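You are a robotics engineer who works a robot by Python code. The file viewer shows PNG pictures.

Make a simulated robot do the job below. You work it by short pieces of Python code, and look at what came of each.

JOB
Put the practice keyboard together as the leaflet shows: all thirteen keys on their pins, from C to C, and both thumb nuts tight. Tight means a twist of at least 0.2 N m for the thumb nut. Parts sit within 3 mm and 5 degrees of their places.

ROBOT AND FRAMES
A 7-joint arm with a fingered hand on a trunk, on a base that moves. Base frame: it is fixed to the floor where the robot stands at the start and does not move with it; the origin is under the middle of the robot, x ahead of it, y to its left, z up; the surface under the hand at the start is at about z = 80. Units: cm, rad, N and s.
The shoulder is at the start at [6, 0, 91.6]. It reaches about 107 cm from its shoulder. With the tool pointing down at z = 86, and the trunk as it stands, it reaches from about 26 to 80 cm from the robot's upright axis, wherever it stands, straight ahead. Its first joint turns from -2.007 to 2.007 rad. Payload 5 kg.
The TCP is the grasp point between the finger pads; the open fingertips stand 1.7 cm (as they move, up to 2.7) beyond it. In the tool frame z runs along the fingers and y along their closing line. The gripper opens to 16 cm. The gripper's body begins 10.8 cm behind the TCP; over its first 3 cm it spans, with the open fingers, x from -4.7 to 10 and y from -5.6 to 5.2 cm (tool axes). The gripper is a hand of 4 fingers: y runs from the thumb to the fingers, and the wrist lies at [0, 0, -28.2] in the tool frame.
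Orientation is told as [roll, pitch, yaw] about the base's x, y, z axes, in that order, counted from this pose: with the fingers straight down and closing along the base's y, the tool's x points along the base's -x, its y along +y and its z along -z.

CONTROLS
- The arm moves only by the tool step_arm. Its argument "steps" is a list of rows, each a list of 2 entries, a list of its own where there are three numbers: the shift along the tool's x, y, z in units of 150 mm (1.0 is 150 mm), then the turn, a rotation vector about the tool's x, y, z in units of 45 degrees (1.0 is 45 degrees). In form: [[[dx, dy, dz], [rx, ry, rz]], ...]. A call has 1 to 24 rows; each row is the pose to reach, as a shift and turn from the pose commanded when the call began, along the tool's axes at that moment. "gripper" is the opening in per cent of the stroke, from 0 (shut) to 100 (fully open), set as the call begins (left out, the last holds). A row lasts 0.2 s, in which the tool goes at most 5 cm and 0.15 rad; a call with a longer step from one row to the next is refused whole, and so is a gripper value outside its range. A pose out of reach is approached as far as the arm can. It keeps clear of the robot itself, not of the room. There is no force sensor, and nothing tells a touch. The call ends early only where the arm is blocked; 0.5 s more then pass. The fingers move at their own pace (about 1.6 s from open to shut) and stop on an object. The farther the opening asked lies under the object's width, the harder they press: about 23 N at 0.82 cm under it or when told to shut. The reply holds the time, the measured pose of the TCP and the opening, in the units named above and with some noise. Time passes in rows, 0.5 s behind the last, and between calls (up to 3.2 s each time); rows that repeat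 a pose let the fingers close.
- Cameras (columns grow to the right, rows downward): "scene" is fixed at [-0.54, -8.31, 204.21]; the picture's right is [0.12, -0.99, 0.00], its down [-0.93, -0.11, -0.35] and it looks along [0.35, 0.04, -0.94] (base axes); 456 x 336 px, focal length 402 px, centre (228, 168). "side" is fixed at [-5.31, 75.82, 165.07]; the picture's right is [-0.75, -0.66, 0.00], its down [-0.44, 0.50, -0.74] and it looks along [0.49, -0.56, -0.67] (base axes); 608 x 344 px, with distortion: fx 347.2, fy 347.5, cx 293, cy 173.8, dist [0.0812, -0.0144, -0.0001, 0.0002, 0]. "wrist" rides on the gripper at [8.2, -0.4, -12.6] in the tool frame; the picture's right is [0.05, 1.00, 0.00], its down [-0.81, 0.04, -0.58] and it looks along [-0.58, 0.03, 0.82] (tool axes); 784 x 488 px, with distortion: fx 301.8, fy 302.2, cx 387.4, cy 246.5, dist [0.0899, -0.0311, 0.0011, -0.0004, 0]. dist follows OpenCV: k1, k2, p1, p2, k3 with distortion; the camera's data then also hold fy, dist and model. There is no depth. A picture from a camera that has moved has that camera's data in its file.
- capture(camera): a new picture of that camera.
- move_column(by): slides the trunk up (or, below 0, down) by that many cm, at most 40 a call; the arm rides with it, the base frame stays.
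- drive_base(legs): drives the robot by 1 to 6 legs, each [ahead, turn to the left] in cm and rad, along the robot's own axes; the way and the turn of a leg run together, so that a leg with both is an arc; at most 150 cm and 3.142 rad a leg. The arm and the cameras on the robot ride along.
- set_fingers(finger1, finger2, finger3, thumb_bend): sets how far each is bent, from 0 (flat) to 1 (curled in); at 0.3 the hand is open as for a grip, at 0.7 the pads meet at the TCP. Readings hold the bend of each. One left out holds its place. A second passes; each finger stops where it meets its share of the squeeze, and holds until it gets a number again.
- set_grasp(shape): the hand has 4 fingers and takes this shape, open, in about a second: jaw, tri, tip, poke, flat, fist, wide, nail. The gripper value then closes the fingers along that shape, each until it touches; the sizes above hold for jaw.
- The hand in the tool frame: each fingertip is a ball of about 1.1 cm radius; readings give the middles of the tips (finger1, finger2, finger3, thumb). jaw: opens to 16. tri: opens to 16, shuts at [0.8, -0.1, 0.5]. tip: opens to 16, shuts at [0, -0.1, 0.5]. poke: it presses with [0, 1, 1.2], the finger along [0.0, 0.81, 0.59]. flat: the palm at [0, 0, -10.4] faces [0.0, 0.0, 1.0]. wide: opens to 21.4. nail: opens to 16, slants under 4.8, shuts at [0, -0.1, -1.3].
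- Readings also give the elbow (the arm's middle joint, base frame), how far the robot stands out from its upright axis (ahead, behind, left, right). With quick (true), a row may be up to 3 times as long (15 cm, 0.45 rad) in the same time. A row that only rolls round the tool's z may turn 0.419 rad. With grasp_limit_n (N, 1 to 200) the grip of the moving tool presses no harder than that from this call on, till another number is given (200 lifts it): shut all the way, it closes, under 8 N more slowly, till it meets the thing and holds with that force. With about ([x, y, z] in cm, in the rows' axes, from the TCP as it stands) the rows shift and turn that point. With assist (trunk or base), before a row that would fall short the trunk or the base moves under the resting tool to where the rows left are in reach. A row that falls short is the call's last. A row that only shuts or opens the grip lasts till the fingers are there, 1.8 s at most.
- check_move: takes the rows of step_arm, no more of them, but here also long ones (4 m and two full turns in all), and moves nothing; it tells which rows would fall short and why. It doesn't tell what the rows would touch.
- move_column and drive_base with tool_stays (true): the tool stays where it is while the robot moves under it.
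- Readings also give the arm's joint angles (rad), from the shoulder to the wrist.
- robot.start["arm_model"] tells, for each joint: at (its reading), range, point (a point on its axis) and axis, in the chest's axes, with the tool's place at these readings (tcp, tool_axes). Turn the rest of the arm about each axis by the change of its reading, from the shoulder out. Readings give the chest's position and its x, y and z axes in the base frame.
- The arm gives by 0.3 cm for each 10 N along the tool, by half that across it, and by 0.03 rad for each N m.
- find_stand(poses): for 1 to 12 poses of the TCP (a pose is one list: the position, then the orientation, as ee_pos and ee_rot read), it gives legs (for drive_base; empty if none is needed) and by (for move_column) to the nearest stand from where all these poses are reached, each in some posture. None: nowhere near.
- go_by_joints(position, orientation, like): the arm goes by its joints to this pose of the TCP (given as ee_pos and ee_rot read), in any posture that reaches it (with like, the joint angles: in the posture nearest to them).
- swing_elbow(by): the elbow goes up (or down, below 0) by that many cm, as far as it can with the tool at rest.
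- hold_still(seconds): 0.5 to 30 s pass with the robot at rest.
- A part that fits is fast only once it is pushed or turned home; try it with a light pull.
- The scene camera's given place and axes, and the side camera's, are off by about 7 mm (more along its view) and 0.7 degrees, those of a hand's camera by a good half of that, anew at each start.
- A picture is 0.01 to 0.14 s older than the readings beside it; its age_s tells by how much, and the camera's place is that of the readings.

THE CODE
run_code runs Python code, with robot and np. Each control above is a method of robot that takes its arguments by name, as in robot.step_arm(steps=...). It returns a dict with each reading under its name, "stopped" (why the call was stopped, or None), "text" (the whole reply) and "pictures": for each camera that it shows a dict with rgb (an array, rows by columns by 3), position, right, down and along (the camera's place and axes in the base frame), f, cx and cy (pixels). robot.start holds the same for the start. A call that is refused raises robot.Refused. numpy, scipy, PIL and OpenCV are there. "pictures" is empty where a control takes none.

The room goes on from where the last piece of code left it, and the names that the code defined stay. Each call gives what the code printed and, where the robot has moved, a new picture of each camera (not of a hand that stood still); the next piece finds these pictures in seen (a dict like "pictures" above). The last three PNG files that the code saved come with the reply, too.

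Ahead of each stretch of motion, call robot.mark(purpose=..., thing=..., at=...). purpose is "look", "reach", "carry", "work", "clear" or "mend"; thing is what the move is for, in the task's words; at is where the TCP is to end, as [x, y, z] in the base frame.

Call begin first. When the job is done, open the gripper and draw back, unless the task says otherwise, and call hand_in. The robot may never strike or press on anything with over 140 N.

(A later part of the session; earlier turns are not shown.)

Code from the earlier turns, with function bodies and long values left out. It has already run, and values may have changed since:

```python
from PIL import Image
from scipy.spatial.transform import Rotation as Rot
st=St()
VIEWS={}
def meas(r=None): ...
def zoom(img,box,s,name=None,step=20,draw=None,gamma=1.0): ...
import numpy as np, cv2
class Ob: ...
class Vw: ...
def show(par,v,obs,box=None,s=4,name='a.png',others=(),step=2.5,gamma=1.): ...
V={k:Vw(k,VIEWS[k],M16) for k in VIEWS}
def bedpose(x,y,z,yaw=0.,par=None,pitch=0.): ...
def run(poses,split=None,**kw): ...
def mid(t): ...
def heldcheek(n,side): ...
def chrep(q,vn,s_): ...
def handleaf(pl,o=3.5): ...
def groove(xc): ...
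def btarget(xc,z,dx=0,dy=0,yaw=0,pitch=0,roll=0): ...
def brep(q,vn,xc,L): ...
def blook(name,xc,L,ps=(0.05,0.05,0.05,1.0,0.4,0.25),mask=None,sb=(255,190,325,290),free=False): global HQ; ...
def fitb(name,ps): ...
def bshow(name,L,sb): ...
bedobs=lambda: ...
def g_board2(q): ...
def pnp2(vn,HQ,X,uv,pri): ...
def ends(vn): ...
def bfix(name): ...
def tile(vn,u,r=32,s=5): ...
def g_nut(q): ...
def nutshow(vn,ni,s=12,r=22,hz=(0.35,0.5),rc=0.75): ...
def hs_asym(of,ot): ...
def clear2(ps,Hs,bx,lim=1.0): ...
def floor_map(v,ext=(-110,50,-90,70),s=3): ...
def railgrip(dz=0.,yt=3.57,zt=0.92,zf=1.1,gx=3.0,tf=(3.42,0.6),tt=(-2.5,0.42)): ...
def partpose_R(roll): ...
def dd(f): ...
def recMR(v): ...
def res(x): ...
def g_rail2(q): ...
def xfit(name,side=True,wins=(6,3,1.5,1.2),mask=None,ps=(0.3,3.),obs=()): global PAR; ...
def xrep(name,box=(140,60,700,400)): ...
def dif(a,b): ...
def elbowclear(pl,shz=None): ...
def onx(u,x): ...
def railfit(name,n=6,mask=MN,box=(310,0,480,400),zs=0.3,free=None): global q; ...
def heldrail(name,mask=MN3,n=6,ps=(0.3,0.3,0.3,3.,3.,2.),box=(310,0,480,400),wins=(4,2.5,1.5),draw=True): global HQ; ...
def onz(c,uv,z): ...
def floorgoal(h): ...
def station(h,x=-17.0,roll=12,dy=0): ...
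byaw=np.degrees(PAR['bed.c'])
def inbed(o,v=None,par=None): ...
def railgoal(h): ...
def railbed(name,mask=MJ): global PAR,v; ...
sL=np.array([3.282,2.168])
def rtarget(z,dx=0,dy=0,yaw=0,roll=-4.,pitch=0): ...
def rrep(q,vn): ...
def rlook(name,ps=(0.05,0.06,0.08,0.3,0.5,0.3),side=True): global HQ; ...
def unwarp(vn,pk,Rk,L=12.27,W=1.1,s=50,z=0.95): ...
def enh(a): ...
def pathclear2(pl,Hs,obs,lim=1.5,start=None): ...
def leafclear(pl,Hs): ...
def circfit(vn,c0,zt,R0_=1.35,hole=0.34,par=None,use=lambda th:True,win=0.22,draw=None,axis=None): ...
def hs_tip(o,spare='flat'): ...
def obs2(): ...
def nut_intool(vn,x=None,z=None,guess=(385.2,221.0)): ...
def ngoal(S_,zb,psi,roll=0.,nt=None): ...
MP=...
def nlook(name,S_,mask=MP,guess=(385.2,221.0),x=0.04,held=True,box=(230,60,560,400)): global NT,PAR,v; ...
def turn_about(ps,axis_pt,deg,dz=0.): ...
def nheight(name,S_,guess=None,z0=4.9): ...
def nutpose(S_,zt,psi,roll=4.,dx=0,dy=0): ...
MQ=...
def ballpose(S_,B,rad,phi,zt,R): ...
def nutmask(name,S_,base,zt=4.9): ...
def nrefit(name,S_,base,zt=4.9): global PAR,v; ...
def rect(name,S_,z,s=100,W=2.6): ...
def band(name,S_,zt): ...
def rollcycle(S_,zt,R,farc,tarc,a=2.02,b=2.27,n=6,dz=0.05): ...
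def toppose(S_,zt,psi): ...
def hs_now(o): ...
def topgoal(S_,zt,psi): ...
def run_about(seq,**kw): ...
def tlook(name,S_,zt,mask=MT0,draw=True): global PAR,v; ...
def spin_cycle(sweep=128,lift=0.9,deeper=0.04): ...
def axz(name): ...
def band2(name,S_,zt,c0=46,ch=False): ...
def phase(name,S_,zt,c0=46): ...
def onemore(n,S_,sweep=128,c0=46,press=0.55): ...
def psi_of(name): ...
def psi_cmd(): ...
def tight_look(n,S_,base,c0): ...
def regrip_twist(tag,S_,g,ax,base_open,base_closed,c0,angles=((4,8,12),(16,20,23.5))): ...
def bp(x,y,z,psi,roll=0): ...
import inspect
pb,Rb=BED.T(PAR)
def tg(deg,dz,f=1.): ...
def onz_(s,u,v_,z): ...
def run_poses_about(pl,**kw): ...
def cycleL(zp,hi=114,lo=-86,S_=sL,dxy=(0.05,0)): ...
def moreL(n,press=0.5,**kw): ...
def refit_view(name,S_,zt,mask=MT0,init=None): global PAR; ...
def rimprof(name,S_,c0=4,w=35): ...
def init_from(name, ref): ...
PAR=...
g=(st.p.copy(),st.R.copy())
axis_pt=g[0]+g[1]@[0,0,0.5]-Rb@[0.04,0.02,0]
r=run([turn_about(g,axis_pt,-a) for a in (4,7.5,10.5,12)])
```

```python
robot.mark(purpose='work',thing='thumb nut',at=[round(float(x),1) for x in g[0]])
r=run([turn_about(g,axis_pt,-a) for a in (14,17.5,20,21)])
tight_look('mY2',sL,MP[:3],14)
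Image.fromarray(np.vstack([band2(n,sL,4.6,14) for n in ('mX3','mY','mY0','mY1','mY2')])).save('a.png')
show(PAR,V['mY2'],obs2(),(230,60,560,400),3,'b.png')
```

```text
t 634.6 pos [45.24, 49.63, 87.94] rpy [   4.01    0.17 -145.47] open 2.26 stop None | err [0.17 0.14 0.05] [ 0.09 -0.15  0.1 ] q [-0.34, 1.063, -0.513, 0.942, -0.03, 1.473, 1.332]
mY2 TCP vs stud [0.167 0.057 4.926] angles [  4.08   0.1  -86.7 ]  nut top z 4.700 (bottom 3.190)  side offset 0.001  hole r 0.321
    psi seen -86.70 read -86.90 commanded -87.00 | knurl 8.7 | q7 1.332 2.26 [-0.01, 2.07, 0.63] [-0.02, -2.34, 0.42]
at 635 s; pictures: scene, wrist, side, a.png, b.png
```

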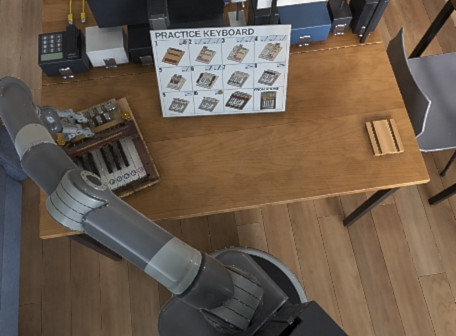

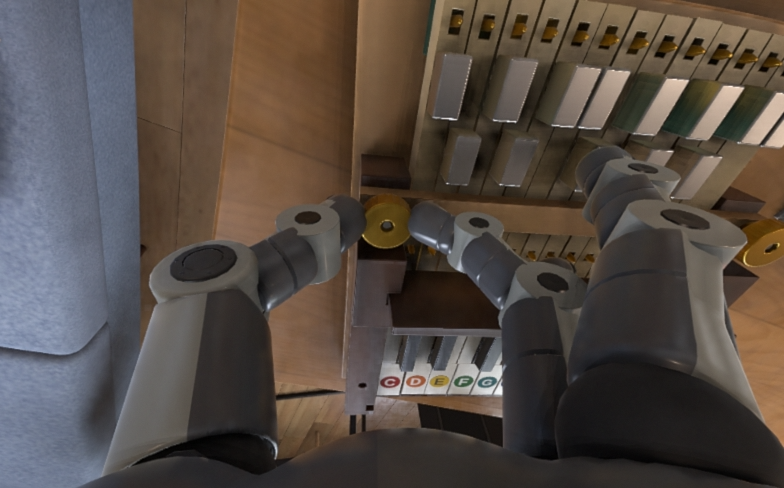

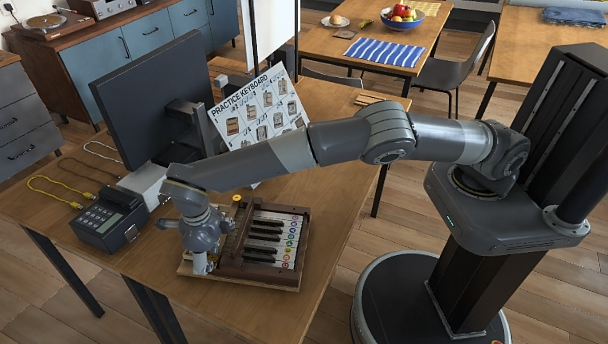

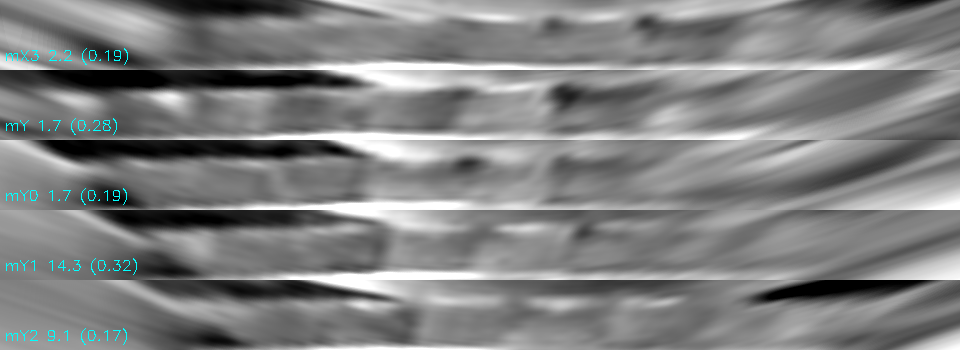

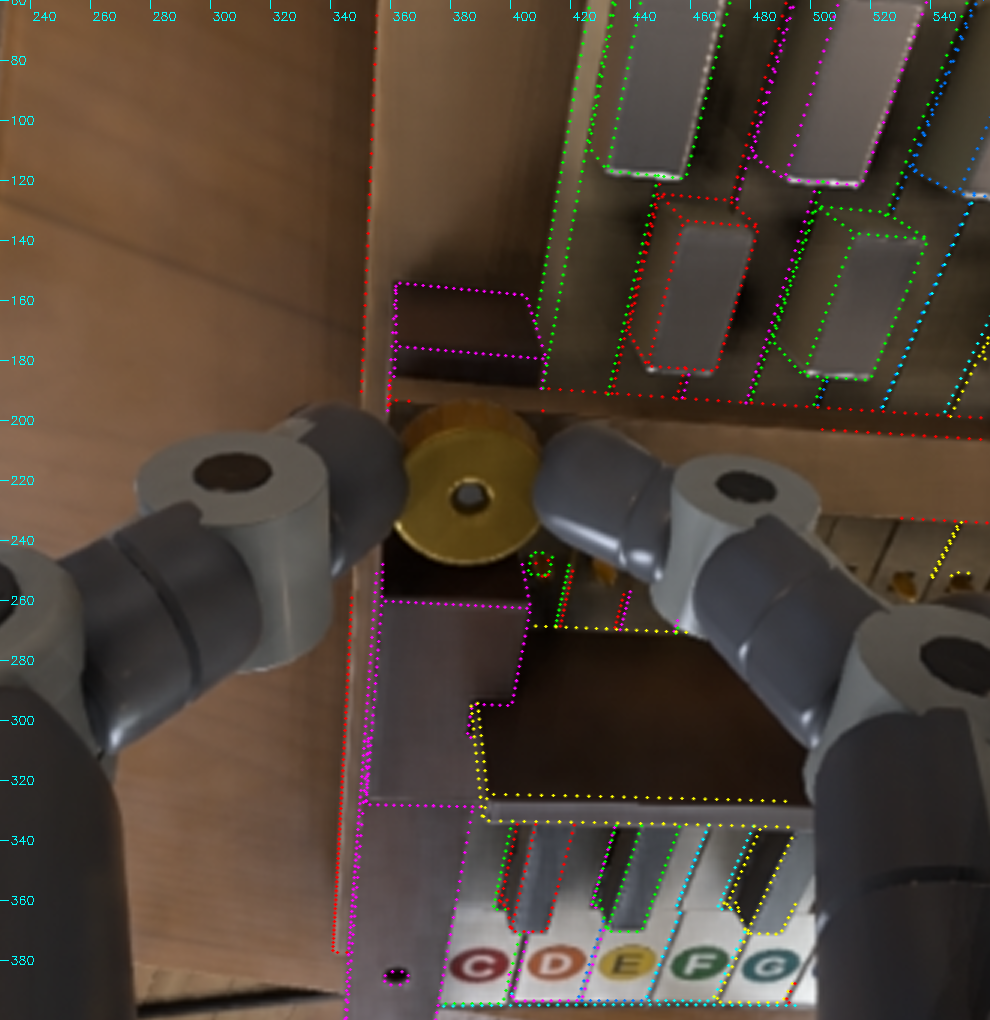

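```python
robot.mark(purpose='work',thing='thumb nut',at=[round(float(x),1) for x in g[0]])
r=run([turn_about(g,axis_pt,-21)],gripper=20)
tight_look('mY3',sL,MQ[:3],14)
Image.fromarray(np.vstack([band2(n,sL,4.6,14) for n in ('mX3','mY','mY0','mY1','mY2','mY3')])).save('a.png')
def farrot(a,b):
    """turn of the hand between two wrist pictures, from far background points (sofa, floor) and the keyboard"""
    A=cv2.cvtColor(np.clip(VIEWS[a]['rgb'],0,255).astype(np.uint8),cv2.COLOR_RGB2GRAY);B=cv2.cvtColor(np.clip(VIEWS[b]['rgb'],0,255).astype(np.uint8),cv2.COLOR_RGB2GRAY)
    m=((V[a].mask==0)&(V[b].mask==0)).astype(np.uint8);m=cv2.erode(m,np.ones((15,15),np.uint8))
    P=cv2.goodFeaturesToTrack(A,400,0.01,8,mask=m);Q,s,e=cv2.calcOpticalFlowPyrLK(A,B,P,None,winSize=(15,15),maxLevel=2)
    k=s.ravel()==1;M,inl=cv2.estimateAffinePartial2D(P[k],Q[k],method=cv2.RANSAC,ransacReprojThreshold=1.0)
    return round(np.degrees(np.arctan2(M[1,0],M[0,0]))/0.82,2),int(inl.sum())
for a,b in [('nV2','nV3'),('nW1','nW2'),('nWo','nW0'),('mW','mX0'),('mX2','mX3'),('mY','mY0'),('mY2','mY3')]: print(a,b,farrot(a,b),round(psi_of(b)-psi_of(a),2))
```

```text
t 635.9 pos [45.06, 49.75, 88.11] rpy [   4.07    0.23 -145.65] open 3.08 stop None | err [-0.01  0.26  0.22] [ 0.07 -0.23 -0.07] q [-0.342, 1.063, -0.513, 0.944, -0.03, 1.477, 1.335]
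mY3 TCP vs stud [0.075 0.127 4.988] angles [  4.12   0.1  -87.15]  nut top z 4.665 (bottom 3.155)  side offset 0.009  hole r 0.320
    psi seen -87.15 read -87.07 commanded -87.00 | knurl 7.9 | q7 1.335 3.08 [0.01, 2.57, 0.64] [0.0, -2.82, 0.44]
nV2 nV3 (np.float64(-0.94), 107) -0.82
nW1 nW2 (np.float64(-1.18), 99) -0.72
nWo nW0 (np.float64(-0.1), 155) -0.09
mW mX0 (np.float64(0.05), 158) -0.12
mX2 mX3 (np.float64(-1.17), 111) -0.86
mY mY0 (np.float64(0.61), 171) 0.46
mY2 mY3 (np.float64(-0.48), 191) -0.45
at 636 s; pictures: scene, wrist, side, a.png
```

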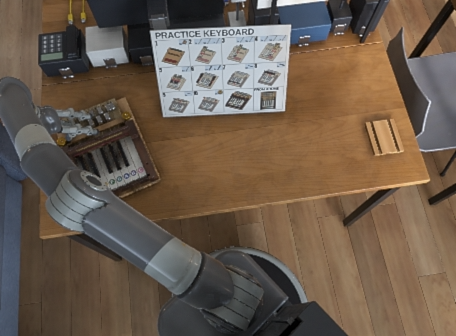

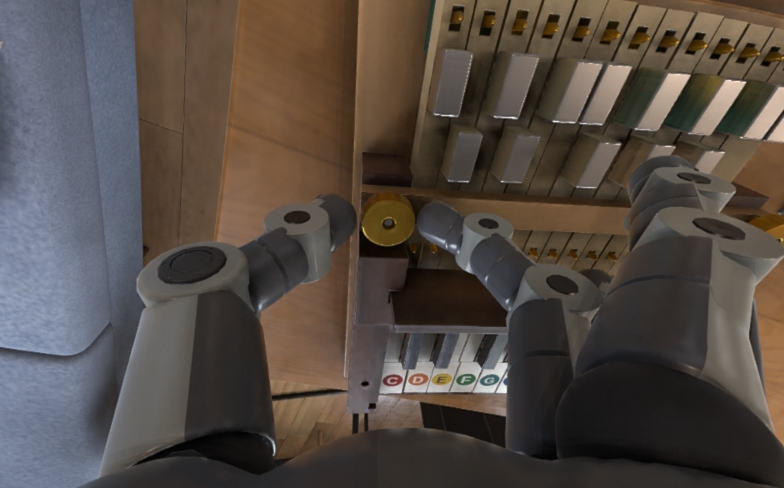

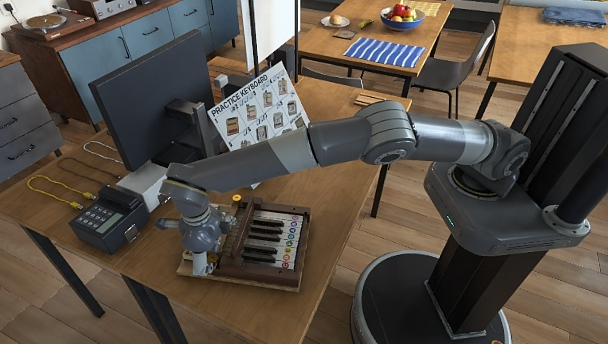

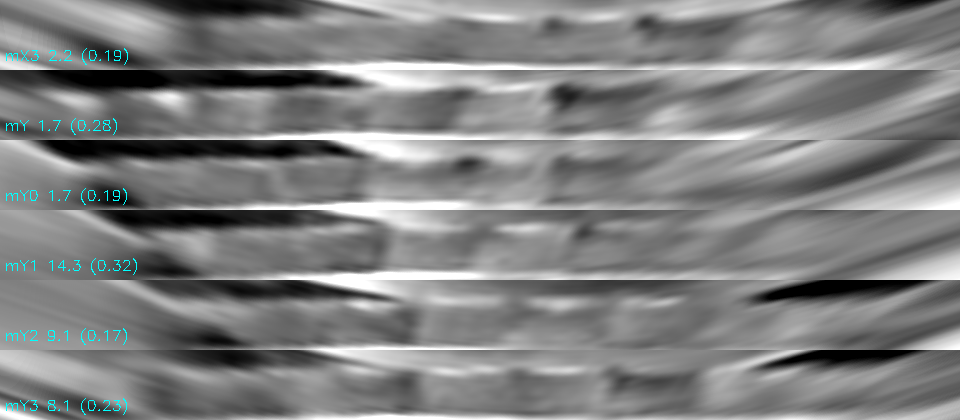

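```python
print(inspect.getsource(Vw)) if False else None
c=V['mY3'].cam(PAR);print([a for a in dir(c) if not a.startswith('_')])
ims=[]
for row in (['mX0','mX1','mX2'],['mY0','mY1','mY2'],['nV0','nV1','nV2'],['nW0','nW1','nW1']):
    o=[]
    for n in row:
        im=VIEWS[n]['rgb'][180:270,320:460].astype(np.float32);im=cv2.resize(im,None,fx=3.5,fy=3.5,interpolation=cv2.INTER_CUBIC)
        im=np.clip(255*(np.maximum(im,0)/255)**0.65,0,255).astype(np.uint8).copy();cv2.putText(im,n,(4,16),0,0.6,(255,255,0),1)
        for y in (195,203): cv2.line(im,(0,int((y-180)*3.5)),(490,int((y-180)*3.5)),(255,0,0),1)
        o.append(im)
    ims.append(np.hstack(o))
Image.fromarray(np.vstack(ims)).save('a.png')
def shift(a,b,box):
    x0,y0,x1,y1=box;A=VIEWS[a]['rgb'].astype(np.float32).mean(2);B=VIEWS[b]['rgb'].astype(np.float32).mean(2)
    W=np.eye(2,3,dtype=np.float32)
    try: cc,W=cv2.findTransformECC(A[y0:y1,x0:x1],B[y0:y1,x0:x1],W,cv2.MOTION_TRANSLATION,(3,100,1e-6),None,1)
    except Exception as e: return None
    return W[:,2].round(2).tolist()
for a,b in [('mX0','mX1'),('mX0','mX2'),('mY0','mY1'),('mY0','mY2'),('nV0','nV1'),('nV0','nV2'),('nW0','nW1')]:
    print(a,b,'thumb joint',shift(a,b,(292,208,326,230)),'finger joint',shift(a,b,(464,214,496,232)))
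```

```text
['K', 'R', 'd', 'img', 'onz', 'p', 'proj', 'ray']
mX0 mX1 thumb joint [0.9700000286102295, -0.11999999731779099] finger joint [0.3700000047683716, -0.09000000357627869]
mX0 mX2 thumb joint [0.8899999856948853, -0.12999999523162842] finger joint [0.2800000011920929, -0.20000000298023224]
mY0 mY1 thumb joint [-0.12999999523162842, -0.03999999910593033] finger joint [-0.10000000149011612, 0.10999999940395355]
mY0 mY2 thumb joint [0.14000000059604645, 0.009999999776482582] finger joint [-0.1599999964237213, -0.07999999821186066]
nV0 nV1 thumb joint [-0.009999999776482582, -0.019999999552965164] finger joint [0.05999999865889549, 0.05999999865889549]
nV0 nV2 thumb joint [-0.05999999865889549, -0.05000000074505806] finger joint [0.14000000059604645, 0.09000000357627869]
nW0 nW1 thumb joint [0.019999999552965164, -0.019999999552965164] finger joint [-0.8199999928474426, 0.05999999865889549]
at 636 s; pictures: a.png
```

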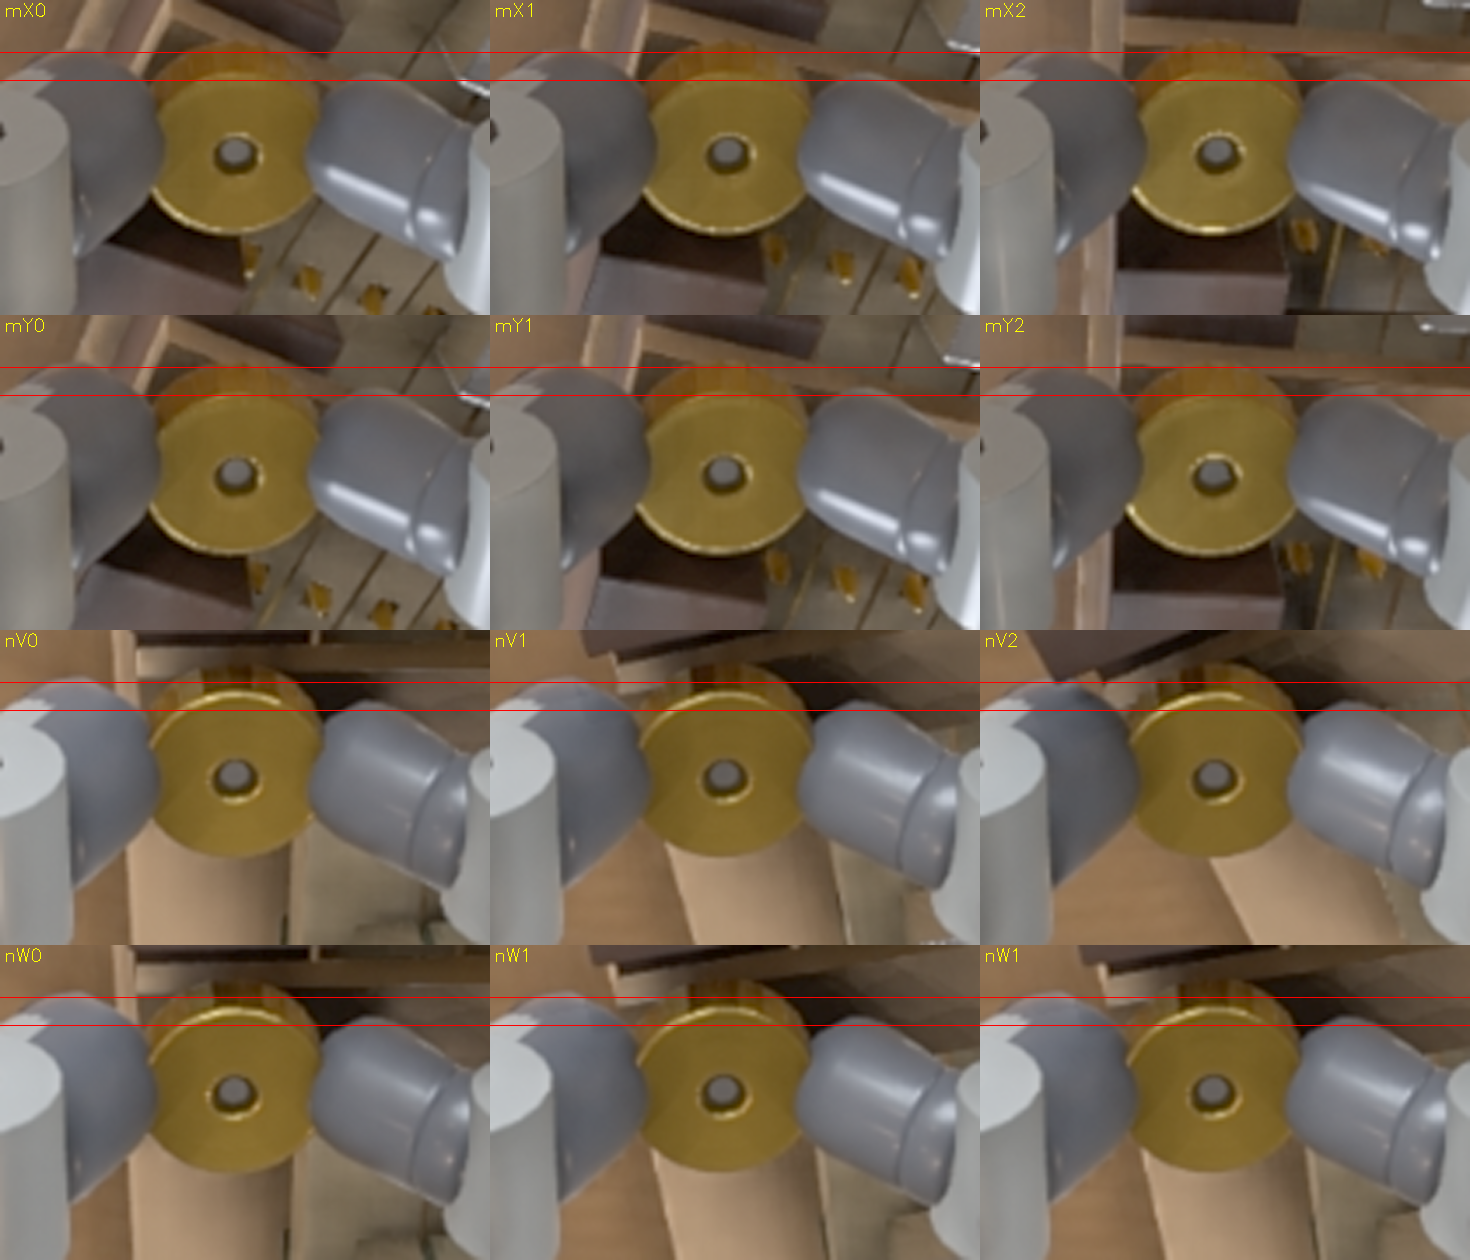

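```python
def u8(n): return cv2.cvtColor(np.clip(VIEWS[n]['rgb'],0,255).astype(np.uint8),cv2.COLOR_RGB2GRAY)
def relrot(a,b,verbose=False):
    """turn of the hand about the vertical from a to b by the background; each point's depth from the floor/table planes"""
    from scipy.optimize import least_squares
    ca,cb=V[a].cam(PAR),V[b].cam(PAR);A,B=u8(a),u8(b)
    cl=cv2.createCLAHE(3.0,(6,4));A,B=cl.apply(A),cl.apply(B)
    m=cv2.erode(((V[a].mask==0)&(V[b].mask==0)).astype(np.uint8),np.ones((21,21),np.uint8))
    P=cv2.goodFeaturesToTrack(A,900,0.003,6,mask=m);P0=P.reshape(-1,2)
    zt=np.array(ca.onz(P0,82.)).reshape(-1,3);L=(zt-pb)@Rb
    near=(L[:,0]>-16)&(L[:,0]<18)&(L[:,1]>-24)&(L[:,1]<5)
    X=np.array(ca.onz(P0,85.3)).reshape(-1,3)
    G=cb.proj(X).astype(np.float32).reshape(-1,1,2)
    Q,s,e=cv2.calcOpticalFlowPyrLK(A,B,P,G.copy(),winSize=(17,17),maxLevel=1,flags=cv2.OPTFLOW_USE_INITIAL_FLOW)
    k=(s.ravel()==1)&near
    Xa=X[k];Xb=np.array(cb.onz(Q.reshape(-1,2)[k],85.3)).reshape(-1,3);c0=bedpose(*sL,0)[0]
    def f(x):
        R=Rot.from_rotvec([0,0,x[0]]).as_matrix();return ((Xb-c0)@R.T+c0+[x[1],x[2],0]-Xa)[:,:2].ravel()
    o=least_squares(f,np.zeros(3),loss='cauchy',f_scale=0.03)
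    return round(psi_of(b)-psi_of(a)+np.degrees(o.x[0]),2),int(k.sum())
def rd(n): return np.degrees(VIEWS[n]['r']['ee_rot'][2])+90-byaw
for a,b in [('nV2','nV3'),('nW1','nW2'),('nWo','nW0'),('mV','mW'),('mW','mX0'),('mX2','mX3'),('mY','mY0'),('mY2','mY3'),('mW','mY'),('mX3','mY3'),('mX1','mY1')]:
    print(a,b,relrot(a,b),'fit',round(psi_of(b)-psi_of(a),2),'read',round(rd(b)-rd(a),2))
# is the give in the joints?
am=robot.start['arm_model']
print([k for k in st.last if k not in ('pictures','text')])
```

```text
nV2 nV3 (np.float64(-0.86), 450) fit -0.82 read -0.11
nW1 nW2 (np.float64(-0.94), 535) fit -0.72 read -0.06
nWo nW0 (np.float64(-0.07), 491) fit -0.09 read 0.06
mV mW (np.float64(-0.02), 410) fit -0.01 read 0.0
mW mX0 (np.float64(-0.14), 367) fit -0.12 read 0.0
mX2 mX3 (np.float64(-0.81), 324) fit -0.86 read 0.0
mY mY0 (np.float64(0.45), 381) fit 0.46 read -0.17
mY2 mY3 (np.float64(-0.42), 333) fit -0.45 read -0.17
mW mY (np.float64(-2.62), 411) fit -2.69 read -2.12
mX3 mY3 (np.float64(1.04), 366) fit 1.11 read 0.97
mX1 mY1 (np.float64(-1.54), 409) fit -1.56 read -0.97
['stopped', 'time', 'ee_pos', 'ee_rot', 'opening', 'shape', 'bend', 'fingertips', 'joint angles', 'elbow', "joints allow a turn about the tool's z of", 'trunk travel left (down, up)', 'robot x, y, heading', 'stands out', 'chest position', 'chest axes']
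at 636 s; pictures: none, as the robot has not moved
```

```python
def fk(r):
    q=np.array(r['joint angles']);p=np.array(am['tcp'],float);R=np.array(am['tool_axes'],float).T
    for j in range(6,-1,-1):
        Q=Rot.from_rotvec(np.array(am['axis'][j])/np.linalg.norm(am['axis'][j])*(q[j]-am['at'][j])).as_matrix();c=np.array(am['point'][j]);p=c+Q@(p-c);R=Q@R
    C=np.array(r['chest axes']).T;return np.array(r['chest position'])+C@p,C@R
for n in ['mH','mI','mJ','mK','mL','mM','mN','mO','mP','mR','mS','mT','mU','mV','mW','mX0','mX1','mX2','mX3','mY','mY0','mY1','mY2','mY3']:
    r_=VIEWS[n]['r'];p,R=fk(r_);pm,Rm=meas(r_);ph,Rh=V[n].hand(PAR)
    print(n,'read-fk',(pm-p).round(2),np.degrees(Rot.from_matrix(Rm@R.T).as_rotvec()).round(2),'| seen-fk',(ph-p).round(2),np.degrees(Rot.from_matrix(Rh@R.T).as_rotvec()).round(2))
```

```text
mH read-fk [-0.1   0.02 -0.08] [ 0.16  0.05 -0.13] | seen-fk [-0.05 -0.11 -0.16] [-0.1  -0.07  0.06]
mI read-fk [-0.13 -0.04  0.1 ] [0.11 0.05 0.03] | seen-fk [-0.11  0.01 -0.08] [-0.29  0.08  0.46]
mJ read-fk [-0.01 -0.11 -0.12] [-0.12  0.07 -0.08] | seen-fk [-0.03 -0.14 -0.25] [-0.14  0.16 -0.13]
mK read-fk [-0.15 -0.   -0.12] [0.03 0.09 0.09] | seen-fk [-0.13 -0.04 -0.23] [ 0.1  -0.13  0.08]
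mL read-fk [-0.01 -0.03 -0.03] [0.02 0.   0.03] | seen-fk [ 0.01 -0.03 -0.11] [-0.19  0.46  0.27]
mM read-fk [-0.09 -0.07 -0.13] [ 0.1   0.13 -0.03] | seen-fk [ 0.05 -0.13 -0.22] [0.02 0.3  0.45]
mN read-fk [-0.17  0.02 -0.15] [-0.01  0.15  0.1 ] | seen-fk [-0.03 -0.   -0.2 ] [-0.3   0.25  0.71]
mO read-fk [-0.02 -0.01 -0.1 ] [-0.07  0.   -0.03] | seen-fk [ 0.04 -0.08 -0.17] [-0.28  0.13  0.44]
mP read-fk [-0.17  0.09  0.1 ] [ 0.06 -0.02  0.04] | seen-fk [-0.1  -0.03 -0.01] [-0.05  0.3   0.41]
mR read-fk [ 0.05 -0.04 -0.05] [-0.06  0.01 -0.09] | seen-fk [ 0.09 -0.05 -0.08] [-0.14  0.08 -0.08]
mS read-fk [-0.03  0.01 -0.09] [-0.07  0.05  0.18] | seen-fk [ 0.02 -0.01 -0.13] [-0.22  0.11  0.75]
mT read-fk [-0.16  0.02 -0.09] [0.03 0.09 0.12] | seen-fk [-0.11  0.01 -0.14] [-0.24  0.02  0.67]
mU read-fk [ 0.06 -0.18 -0.11] [ 0.02  0.05 -0.16] | seen-fk [ 0.1  -0.18 -0.12] [-0.34  0.08 -0.05]
mV read-fk [-0.02  0.01  0.07] [ 0.01 -0.04 -0.05] | seen-fk [-0.05 -0.13 -0.21] [-0.2  -0.09  0.03]
mW read-fk [-0.09  0.    0.02] [-0.03 -0.    0.03] | seen-fk [-0.05 -0.09 -0.14] [-0.23 -0.18  0.11]
mX0 read-fk [-0.13  0.06  0.04] [0.03 0.03 0.01] | seen-fk [-0.04 -0.01 -0.07] [-0.01  0.15 -0.03]
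mX1 read-fk [-0.06  0.06  0.05] [0.03 0.02 0.19] | seen-fk [-0.02 -0.04 -0.14] [-0.24 -0.17  0.99]
mX2 read-fk [-0.12 -0.03  0.04] [ 0.07 -0.11 -0.13] | seen-fk [-0.03 -0.02 -0.02] [-0.12  0.12  0.51]
mX3 read-fk [-0.11  0.01  0.02] [0.   0.03 0.14] | seen-fk [ 0.01  0.   -0.09] [-0.07  0.1  -0.07]
mY read-fk [-0.18 -0.    0.02] [-0.09  0.   -0.02] | seen-fk [-0.11 -0.08 -0.19] [-0.21 -0.16 -0.52]
mY0 read-fk [-0.02  0.06  0.02] [-0.05  0.07 -0.12] | seen-fk [-0.02 -0.1  -0.18] [-0.19 -0.09  0.02]
mY1 read-fk [-0.09  0.1  -0.06] [-0.08  0.09  0.1 ] | seen-fk [-0.1  -0.05 -0.25] [-0.25 -0.02  0.32]
mY2 read-fk [-0.1  -0.02 -0.06] [0.02 0.19 0.04] | seen-fk [-0.15 -0.04 -0.1 ] [-0.08  0.2   0.25]
mY3 read-fk [-0.01  0.13  0.15] [ 0.13 -0.11  0.09] | seen-fk [0.01 0.   0.  ] [ 0.01 -0.03  0.02]
at 636 s; pictures: none, as the robot has not moved
```

```python
dsh=Rb@np.array([-0.06,-0.04,0.05])
g2=(g[0]+dsh,g[1]);axis2=axis_pt+dsh+Rb@[0.04,0.02,0]
robot.mark(purpose='work',thing='thumb nut',at=[round(float(x),1) for x in g2[0]])
r=run([turn_about(g2,axis2,-a) for a in (17,11.5,5.5,2)])
r=run([turn_about(g2,axis2,-2)],gripper=0)
tight_look('mZ0',sL,MP[:3],18)
r=run([turn_about(g2,axis2,-2,-d) for d in (0.25,0.5,0.7)])
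tight_look('mZ1',sL,MP[:3],18)
for n in ('mZ0','mZ1'): print(n,fk(VIEWS[n]['r'])[0].round(2),nut_intool(n,x=0.0,guess=(386.5,222)))
ims=[]
for n in ('mZ0','mZ1'):
    im=cv2.resize(VIEWS[n]['rgb'][170:280,320:460].astype(np.float32),None,fx=5,fy=5,interpolation=cv2.INTER_CUBIC);ims.append(np.clip(255*(np.maximum(im,0)/255)**0.65,0,255).astype(np.uint8))
Image.fromarray(np.hstack(ims)).save('a.png')
```

```text
t 637.2 pos [45.08, 49.59, 88.08] rpy [ 4.1800e+00  1.1000e-01 -1.2674e+02] open 3.12 stop None | err [0.06 0.16 0.14] [-0.02 -0.21 -0.17] q [-0.325, 1.025, -0.443, 0.993, -0.073, 1.405, 1.056]
t 639.3 pos [45.08, 49.58, 88.04] rpy [ 4.1800e+00  1.1000e-01 -1.2657e+02] open 2.17 stop None | err [0.06 0.15 0.1 ] [-0.02 -0.21  0.01] q [-0.325, 1.023, -0.443, 0.997, -0.073, 1.403, 1.054]
Traceback (most recent call last):
  File "code307", line 6, in tight_look
    view(n,10);nrefit(n,S_,base,4.56);r=st.last
               ~~~~~~^^^^^^^^^^^^^^^^
  File "code293", line 7, in nrefit
    V[name]=v=nutmask(name,S_,base,zt)
              ~~~~~~~^^^^^^^^^^^^^^^^^
  File "code293", line 2, in nutmask
    v=Vw(name,VIEWS[name],base);c=v.cam(PAR);pb,Rb=BED.T(PAR);th=np.linspace(0,2*np.pi,24,endpoint=False)
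  File "code346", line 2, in fk
    q=np.array(r['joint angles']);p=np.array(am['tcp'],float);R=np.array(am['tool_axes'],float).T
               ~^^^^^^^^^^^^^^^^
TypeError: list indices must be integers or slices, not str
at 639 s; pictures: scene, wrist, side
```

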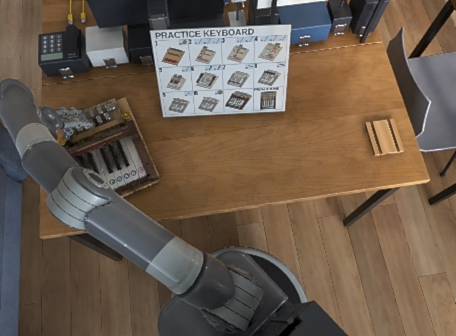

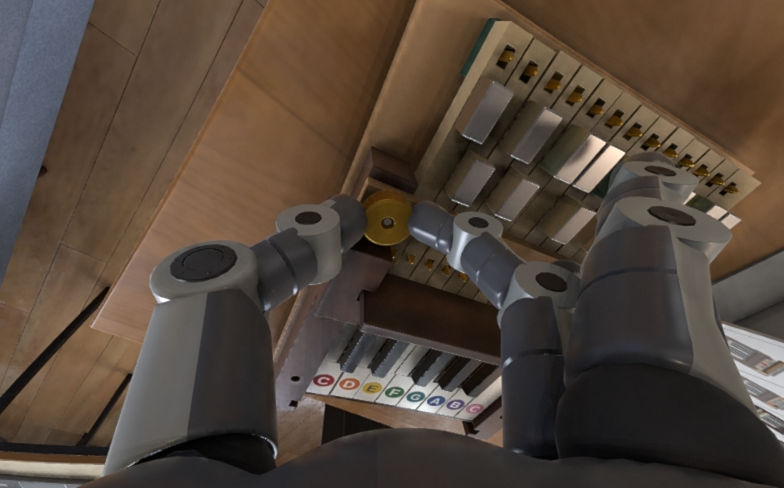

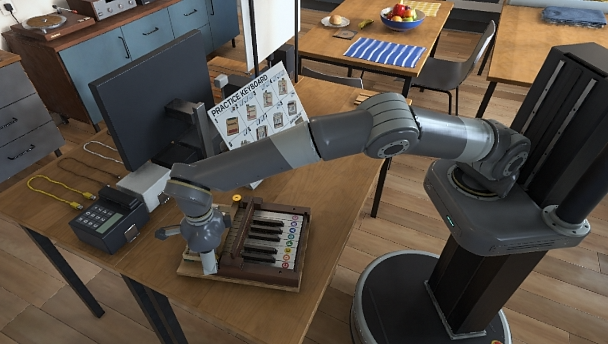

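```python
fk_r=fk
import linecache,re
hits=[]
for k,e in linecache.cache.items():
    if k.startswith('code') and len(e)==4:
        for i,l in enumerate(e[2]):
            if re.match(r'\s*def fk\(',l) or re.match(r'\s*(am|AM)\s*=',l) or re.match(r'def (shift|rd|u8|relrot|onz_|tg|farrot|init_from|rimprof|refit_view)\(',l): hits.append((k,i));print(k,i,''.join(e[2][i:i+(9 if 'def fk' in l else 1)]))
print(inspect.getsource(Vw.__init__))
```

```text
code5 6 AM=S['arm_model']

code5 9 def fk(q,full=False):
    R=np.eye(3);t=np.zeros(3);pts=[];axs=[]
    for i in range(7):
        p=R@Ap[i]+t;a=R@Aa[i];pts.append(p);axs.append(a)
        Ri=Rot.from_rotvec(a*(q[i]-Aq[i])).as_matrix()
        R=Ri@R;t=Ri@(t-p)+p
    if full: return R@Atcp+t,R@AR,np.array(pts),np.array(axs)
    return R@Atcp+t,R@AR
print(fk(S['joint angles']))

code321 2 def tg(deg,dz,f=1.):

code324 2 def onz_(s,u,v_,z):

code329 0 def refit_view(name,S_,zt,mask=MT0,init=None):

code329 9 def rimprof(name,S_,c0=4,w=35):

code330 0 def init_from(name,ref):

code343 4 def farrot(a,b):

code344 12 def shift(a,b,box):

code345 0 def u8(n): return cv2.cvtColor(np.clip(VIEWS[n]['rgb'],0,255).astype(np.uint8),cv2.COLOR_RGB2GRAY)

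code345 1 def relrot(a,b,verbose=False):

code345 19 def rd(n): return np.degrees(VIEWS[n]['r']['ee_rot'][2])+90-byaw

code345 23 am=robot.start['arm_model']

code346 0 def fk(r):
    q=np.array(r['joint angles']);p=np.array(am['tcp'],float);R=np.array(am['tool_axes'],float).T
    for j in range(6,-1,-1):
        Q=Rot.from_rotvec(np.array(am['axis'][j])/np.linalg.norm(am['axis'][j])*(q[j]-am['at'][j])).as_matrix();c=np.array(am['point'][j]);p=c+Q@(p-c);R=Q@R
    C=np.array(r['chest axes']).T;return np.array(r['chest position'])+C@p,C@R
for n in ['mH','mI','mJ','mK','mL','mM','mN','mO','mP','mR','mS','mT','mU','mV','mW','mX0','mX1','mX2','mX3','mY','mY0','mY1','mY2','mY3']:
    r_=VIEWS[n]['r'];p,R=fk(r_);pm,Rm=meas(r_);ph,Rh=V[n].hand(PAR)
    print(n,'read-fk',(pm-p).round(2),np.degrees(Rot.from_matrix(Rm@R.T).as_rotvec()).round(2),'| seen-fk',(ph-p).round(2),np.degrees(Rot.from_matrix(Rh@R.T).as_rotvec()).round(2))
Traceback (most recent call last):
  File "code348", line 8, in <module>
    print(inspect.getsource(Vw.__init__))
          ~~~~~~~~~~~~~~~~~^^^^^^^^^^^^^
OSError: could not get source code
at 639 s; pictures: none, as the robot has not moved
```

```python
exec(''.join(linecache.cache['code5'][2][9:17]))
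print(fk(st.last['joint angles'])[0])
tight_look('mZ0',sL,MP[:3],18)
robot.mark(purpose='work',thing='thumb nut',at=[round(float(x),1) for x in g2[0]])
r=run([turn_about(g2,axis2,-2,-d) for d in (0.25,0.5,0.7)])
tight_look('mZ1',sL,MP[:3],18)
for n in ('mZ0','mZ1'): print(n,fk_r(VIEWS[n]['r'])[0].round(2),nut_intool(n,x=0.0,guess=(386.5,222)))
ims=[]
for n in ('mZ0','mZ1'):
    im=cv2.resize(VIEWS[n]['rgb'][170:280,320:460].astype(np.float32),None,fx=5,fy=5,interpolation=cv2.INTER_CUBIC);ims.append(np.clip(255*(np.maximum(im,0)/255)**0.65,0,255).astype(np.uint8))
Image.fromarray(np.hstack(ims)).save('a.png')
```

```text
[ 77.72832269   6.30111512 -21.95396612]
mZ0 TCP vs stud [-0.035  0.02   4.819] angles [ 4.390e+00  3.000e-02 -6.798e+01]  nut top z 4.607 (bottom 3.097)  side offset 0.036  hole r 0.321
    psi seen -67.98 read -67.99 commanded -68.00 | knurl 5.5 | q7 1.054 2.17 [-0.04, 2.16, 0.61] [-0.02, -2.23, 0.29]
t 640.1 pos [45.1, 49.59, 87.72] rpy [   4.24    0.4  -126.74] open 2.2 stop None | err [0.08 0.16 0.48] [ 0.18 -0.43 -0.17] q [-0.325, 1.028, -0.443, 0.995, -0.07, 1.398, 1.056]
mZ1 TCP vs stud [-0.027  0.032  4.722] angles [  4.4    0.18 -67.98]  nut top z 4.612 (bottom 3.102)  side offset 0.035  hole r 0.321
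    psi seen -67.98 read -68.17 commanded -68.00 | knurl 6.9 | q7 1.056 2.2 [-0.04, 2.16, 0.61] [-0.02, -2.23, 0.29]
mZ0 [45.03 49.55 87.97] (array([0.        , 0.05312493, 0.26599807]), array([387.15983638, 222.84148202]), np.float64(0.32156761334014383))
mZ1 [45.04 49.56 87.78] (array([0.        , 0.06682332, 0.14547074]), array([387.44119954, 224.11477695]), np.float64(0.32149559336621736))
at 640 s; pictures: scene, wrist, side, a.png
```

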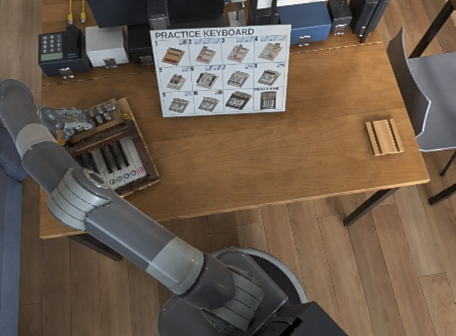

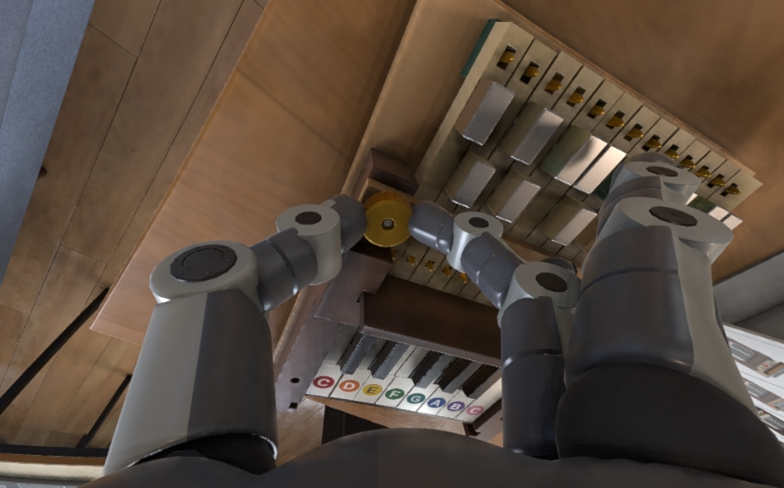

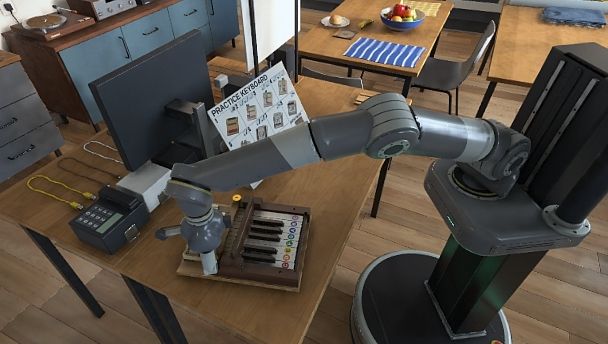

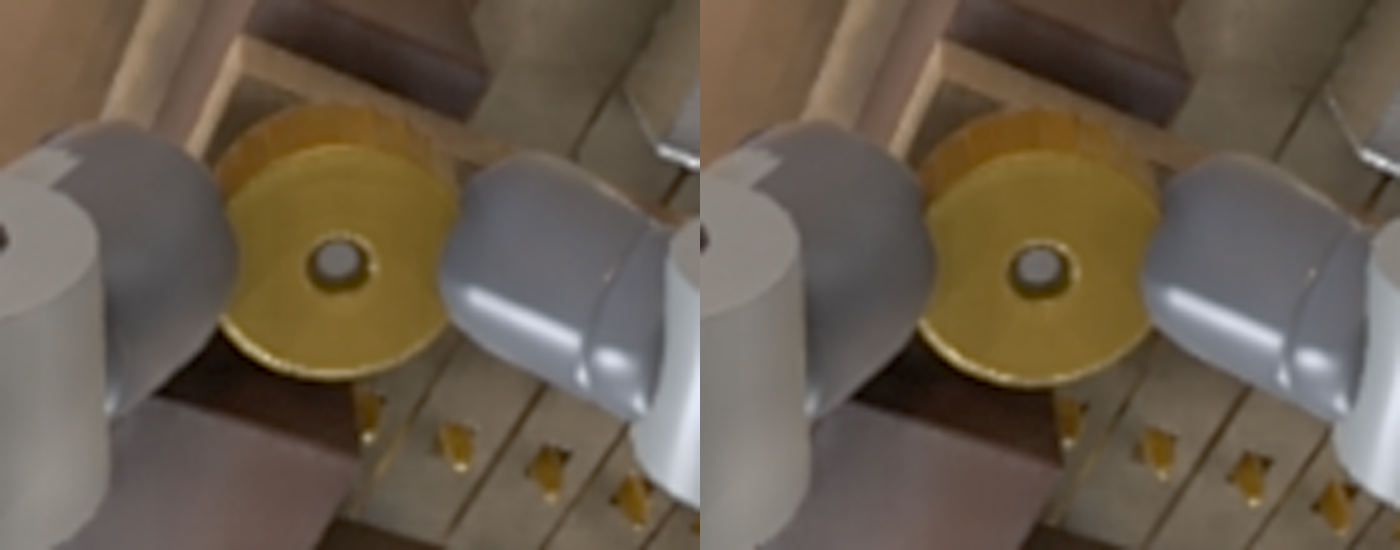

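```python
dsh=Rb@np.array([0.02,0.0,0.28])
g3=(g2[0]+dsh,g2[1]);axis3=axis2+dsh
robot.mark(purpose='work',thing='thumb nut',at=[round(float(x),1) for x in g3[0]])
r=run([turn_about(g3,axis3,-2,-0.45),turn_about(g3,axis3,-2,-0.25),turn_about(g3,axis3,-2,-0.1),turn_about(g3,axis3,-2,0)],gripper=19)
tight_look('mZ2',sL,MQ[:3],18)
zoom(VIEWS['mZ2']['rgb'],(330,150,440,260),8,'b.png',10,gamma=0.7)
```

```text
t 642.0 pos [45.12, 49.53, 88.18] rpy [ 4.2400e+00  1.1000e-01 -1.2674e+02] open 2.95 stop None | err [ 0.08  0.09 -0.04] [-0.05 -0.26 -0.17] q [-0.325, 1.021, -0.445, 0.995, -0.075, 1.408, 1.052]
mZ2 TCP vs stud [-0.051 -0.069  5.155] angles [  4.45   0.1  -68.05]  nut top z 4.612 (bottom 3.102)  side offset 0.041  hole r 0.316
    psi seen -68.05 read -68.17 commanded -68.00 | knurl 6.6 | q7 1.052 2.95 [0.01, 2.53, 0.72] [0.02, -2.72, 0.38]
at 642 s; pictures: scene, wrist, side, b.png
```

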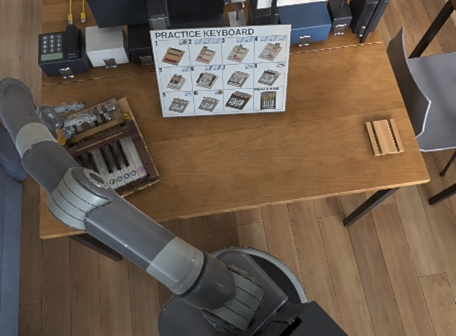

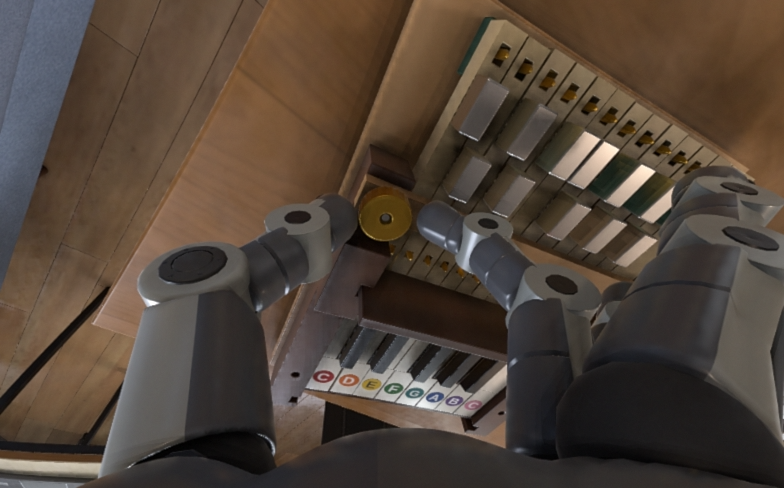

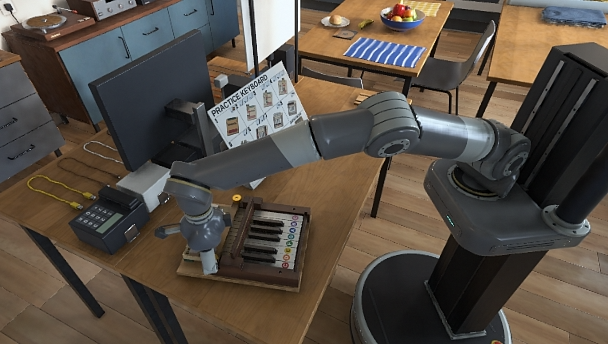

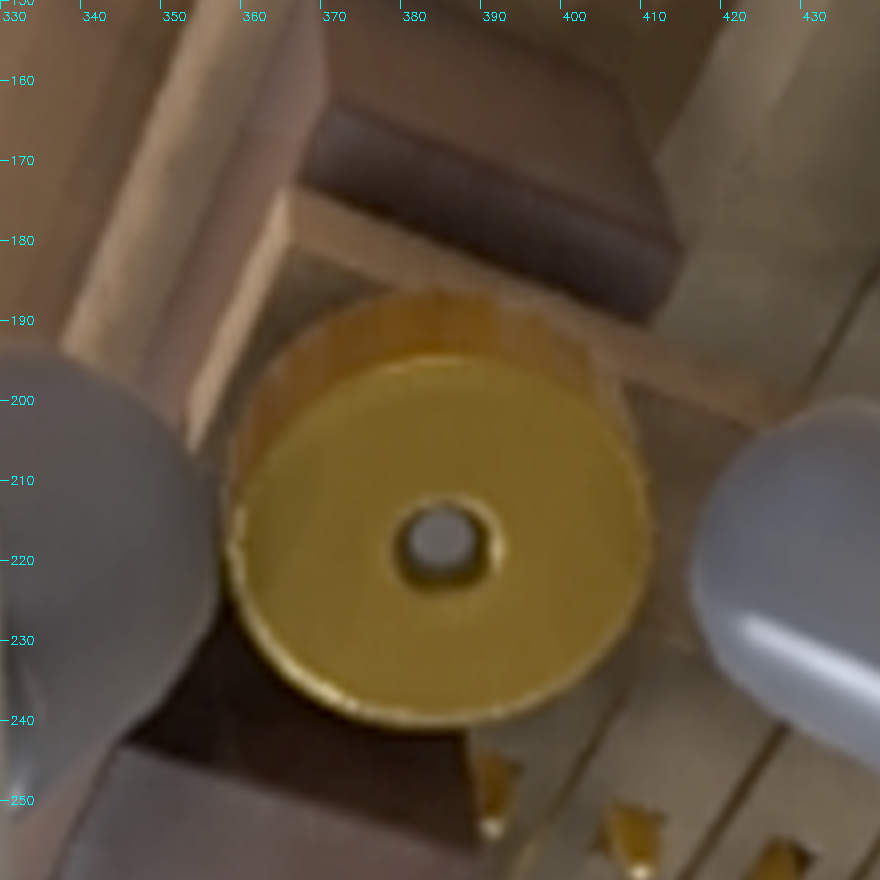

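```python
dsh=Rb@np.array([0.03,0.06,-0.05])
g3=(g3[0]+dsh,g3[1]);axis3=axis3+dsh
robot.mark(purpose='work',thing='thumb nut',at=[round(float(x),1) for x in g3[0]])
r=run([turn_about(g3,axis3,-2)],gripper=0)
tight_look('mZ3',sL,MP[:3],18)
r=run([turn_about(g3,axis3,-2,-d) for d in (0.25,0.55,0.8)])
tight_look('mZ4',sL,MP[:3],18)
for n in ('mZ3','mZ4'): print(n,fk_r(VIEWS[n]['r'])[0].round(2),nut_intool(n,x=0.0,guess=(386.5,220)))
ims=[]
for n in ('mZ3','mZ4'):
    im=cv2.resize(VIEWS[n]['rgb'][170:280,320:460].astype(np.float32),None,fx=5,fy=5,interpolation=cv2.INTER_CUBIC);ims.append(np.clip(255*(np.maximum(im,0)/255)**0.65,0,255).astype(np.uint8))
Image.fromarray(np.hstack(ims)).save('a.png')
```

```text
t 643.3 pos [45.09, 49.55, 88.34] rpy [ 4.2400e+00  1.1000e-01 -1.2674e+02] open 2.27 stop None | err [0.06 0.04 0.17] [-0.05 -0.26 -0.17] q [-0.325, 1.023, -0.445, 0.99, -0.077, 1.41, 1.052]
mZ3 TCP vs stud [ 7.000e-03 -3.000e-03  5.085e+00] angles [  4.43   0.09 -68.  ]  nut top z 4.629 (bottom 3.119)  side offset 0.042  hole r 0.320
    psi seen -68.00 read -68.17 commanded -68.00 | knurl 6.4 | q7 1.052 2.27 [0.0, 2.0, 0.58] [0.04, -2.3, 0.25]
t 644.1 pos [45.04, 49.59, 88.08] rpy [   4.3     0.29 -126.62] open 2.31 stop None | err [0.01 0.08 0.71] [ 0.05 -0.41 -0.05] q [-0.325, 1.026, -0.443, 0.991, -0.072, 1.401, 1.056]
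mZ4 TCP vs stud [3.00e-03 2.10e-02 4.92e+00] angles [  4.44   0.24 -67.96]  nut top z 4.607 (bottom 3.097)  side offset 0.037  hole r 0.321
    psi seen -67.96 read -68.05 commanded -68.00 | knurl 6.4 | q7 1.056 2.31 [0.0, 2.0, 0.58] [-0.05, -2.22, 0.34]
mZ3 [45.14 49.57 88.27] (array([0.0000000e+00, 1.5841469e-04, 4.6160033e-01]), array([386.10370512, 220.78009622]), np.float64(0.31949706405839956))
mZ4 [45.04 49.6  88.15] (array([0.        , 0.03036711, 0.30652493]), array([386.70458368, 222.39968935]), np.float64(0.3206376736329297))
at 644 s; pictures: scene, wrist, side, a.png
```

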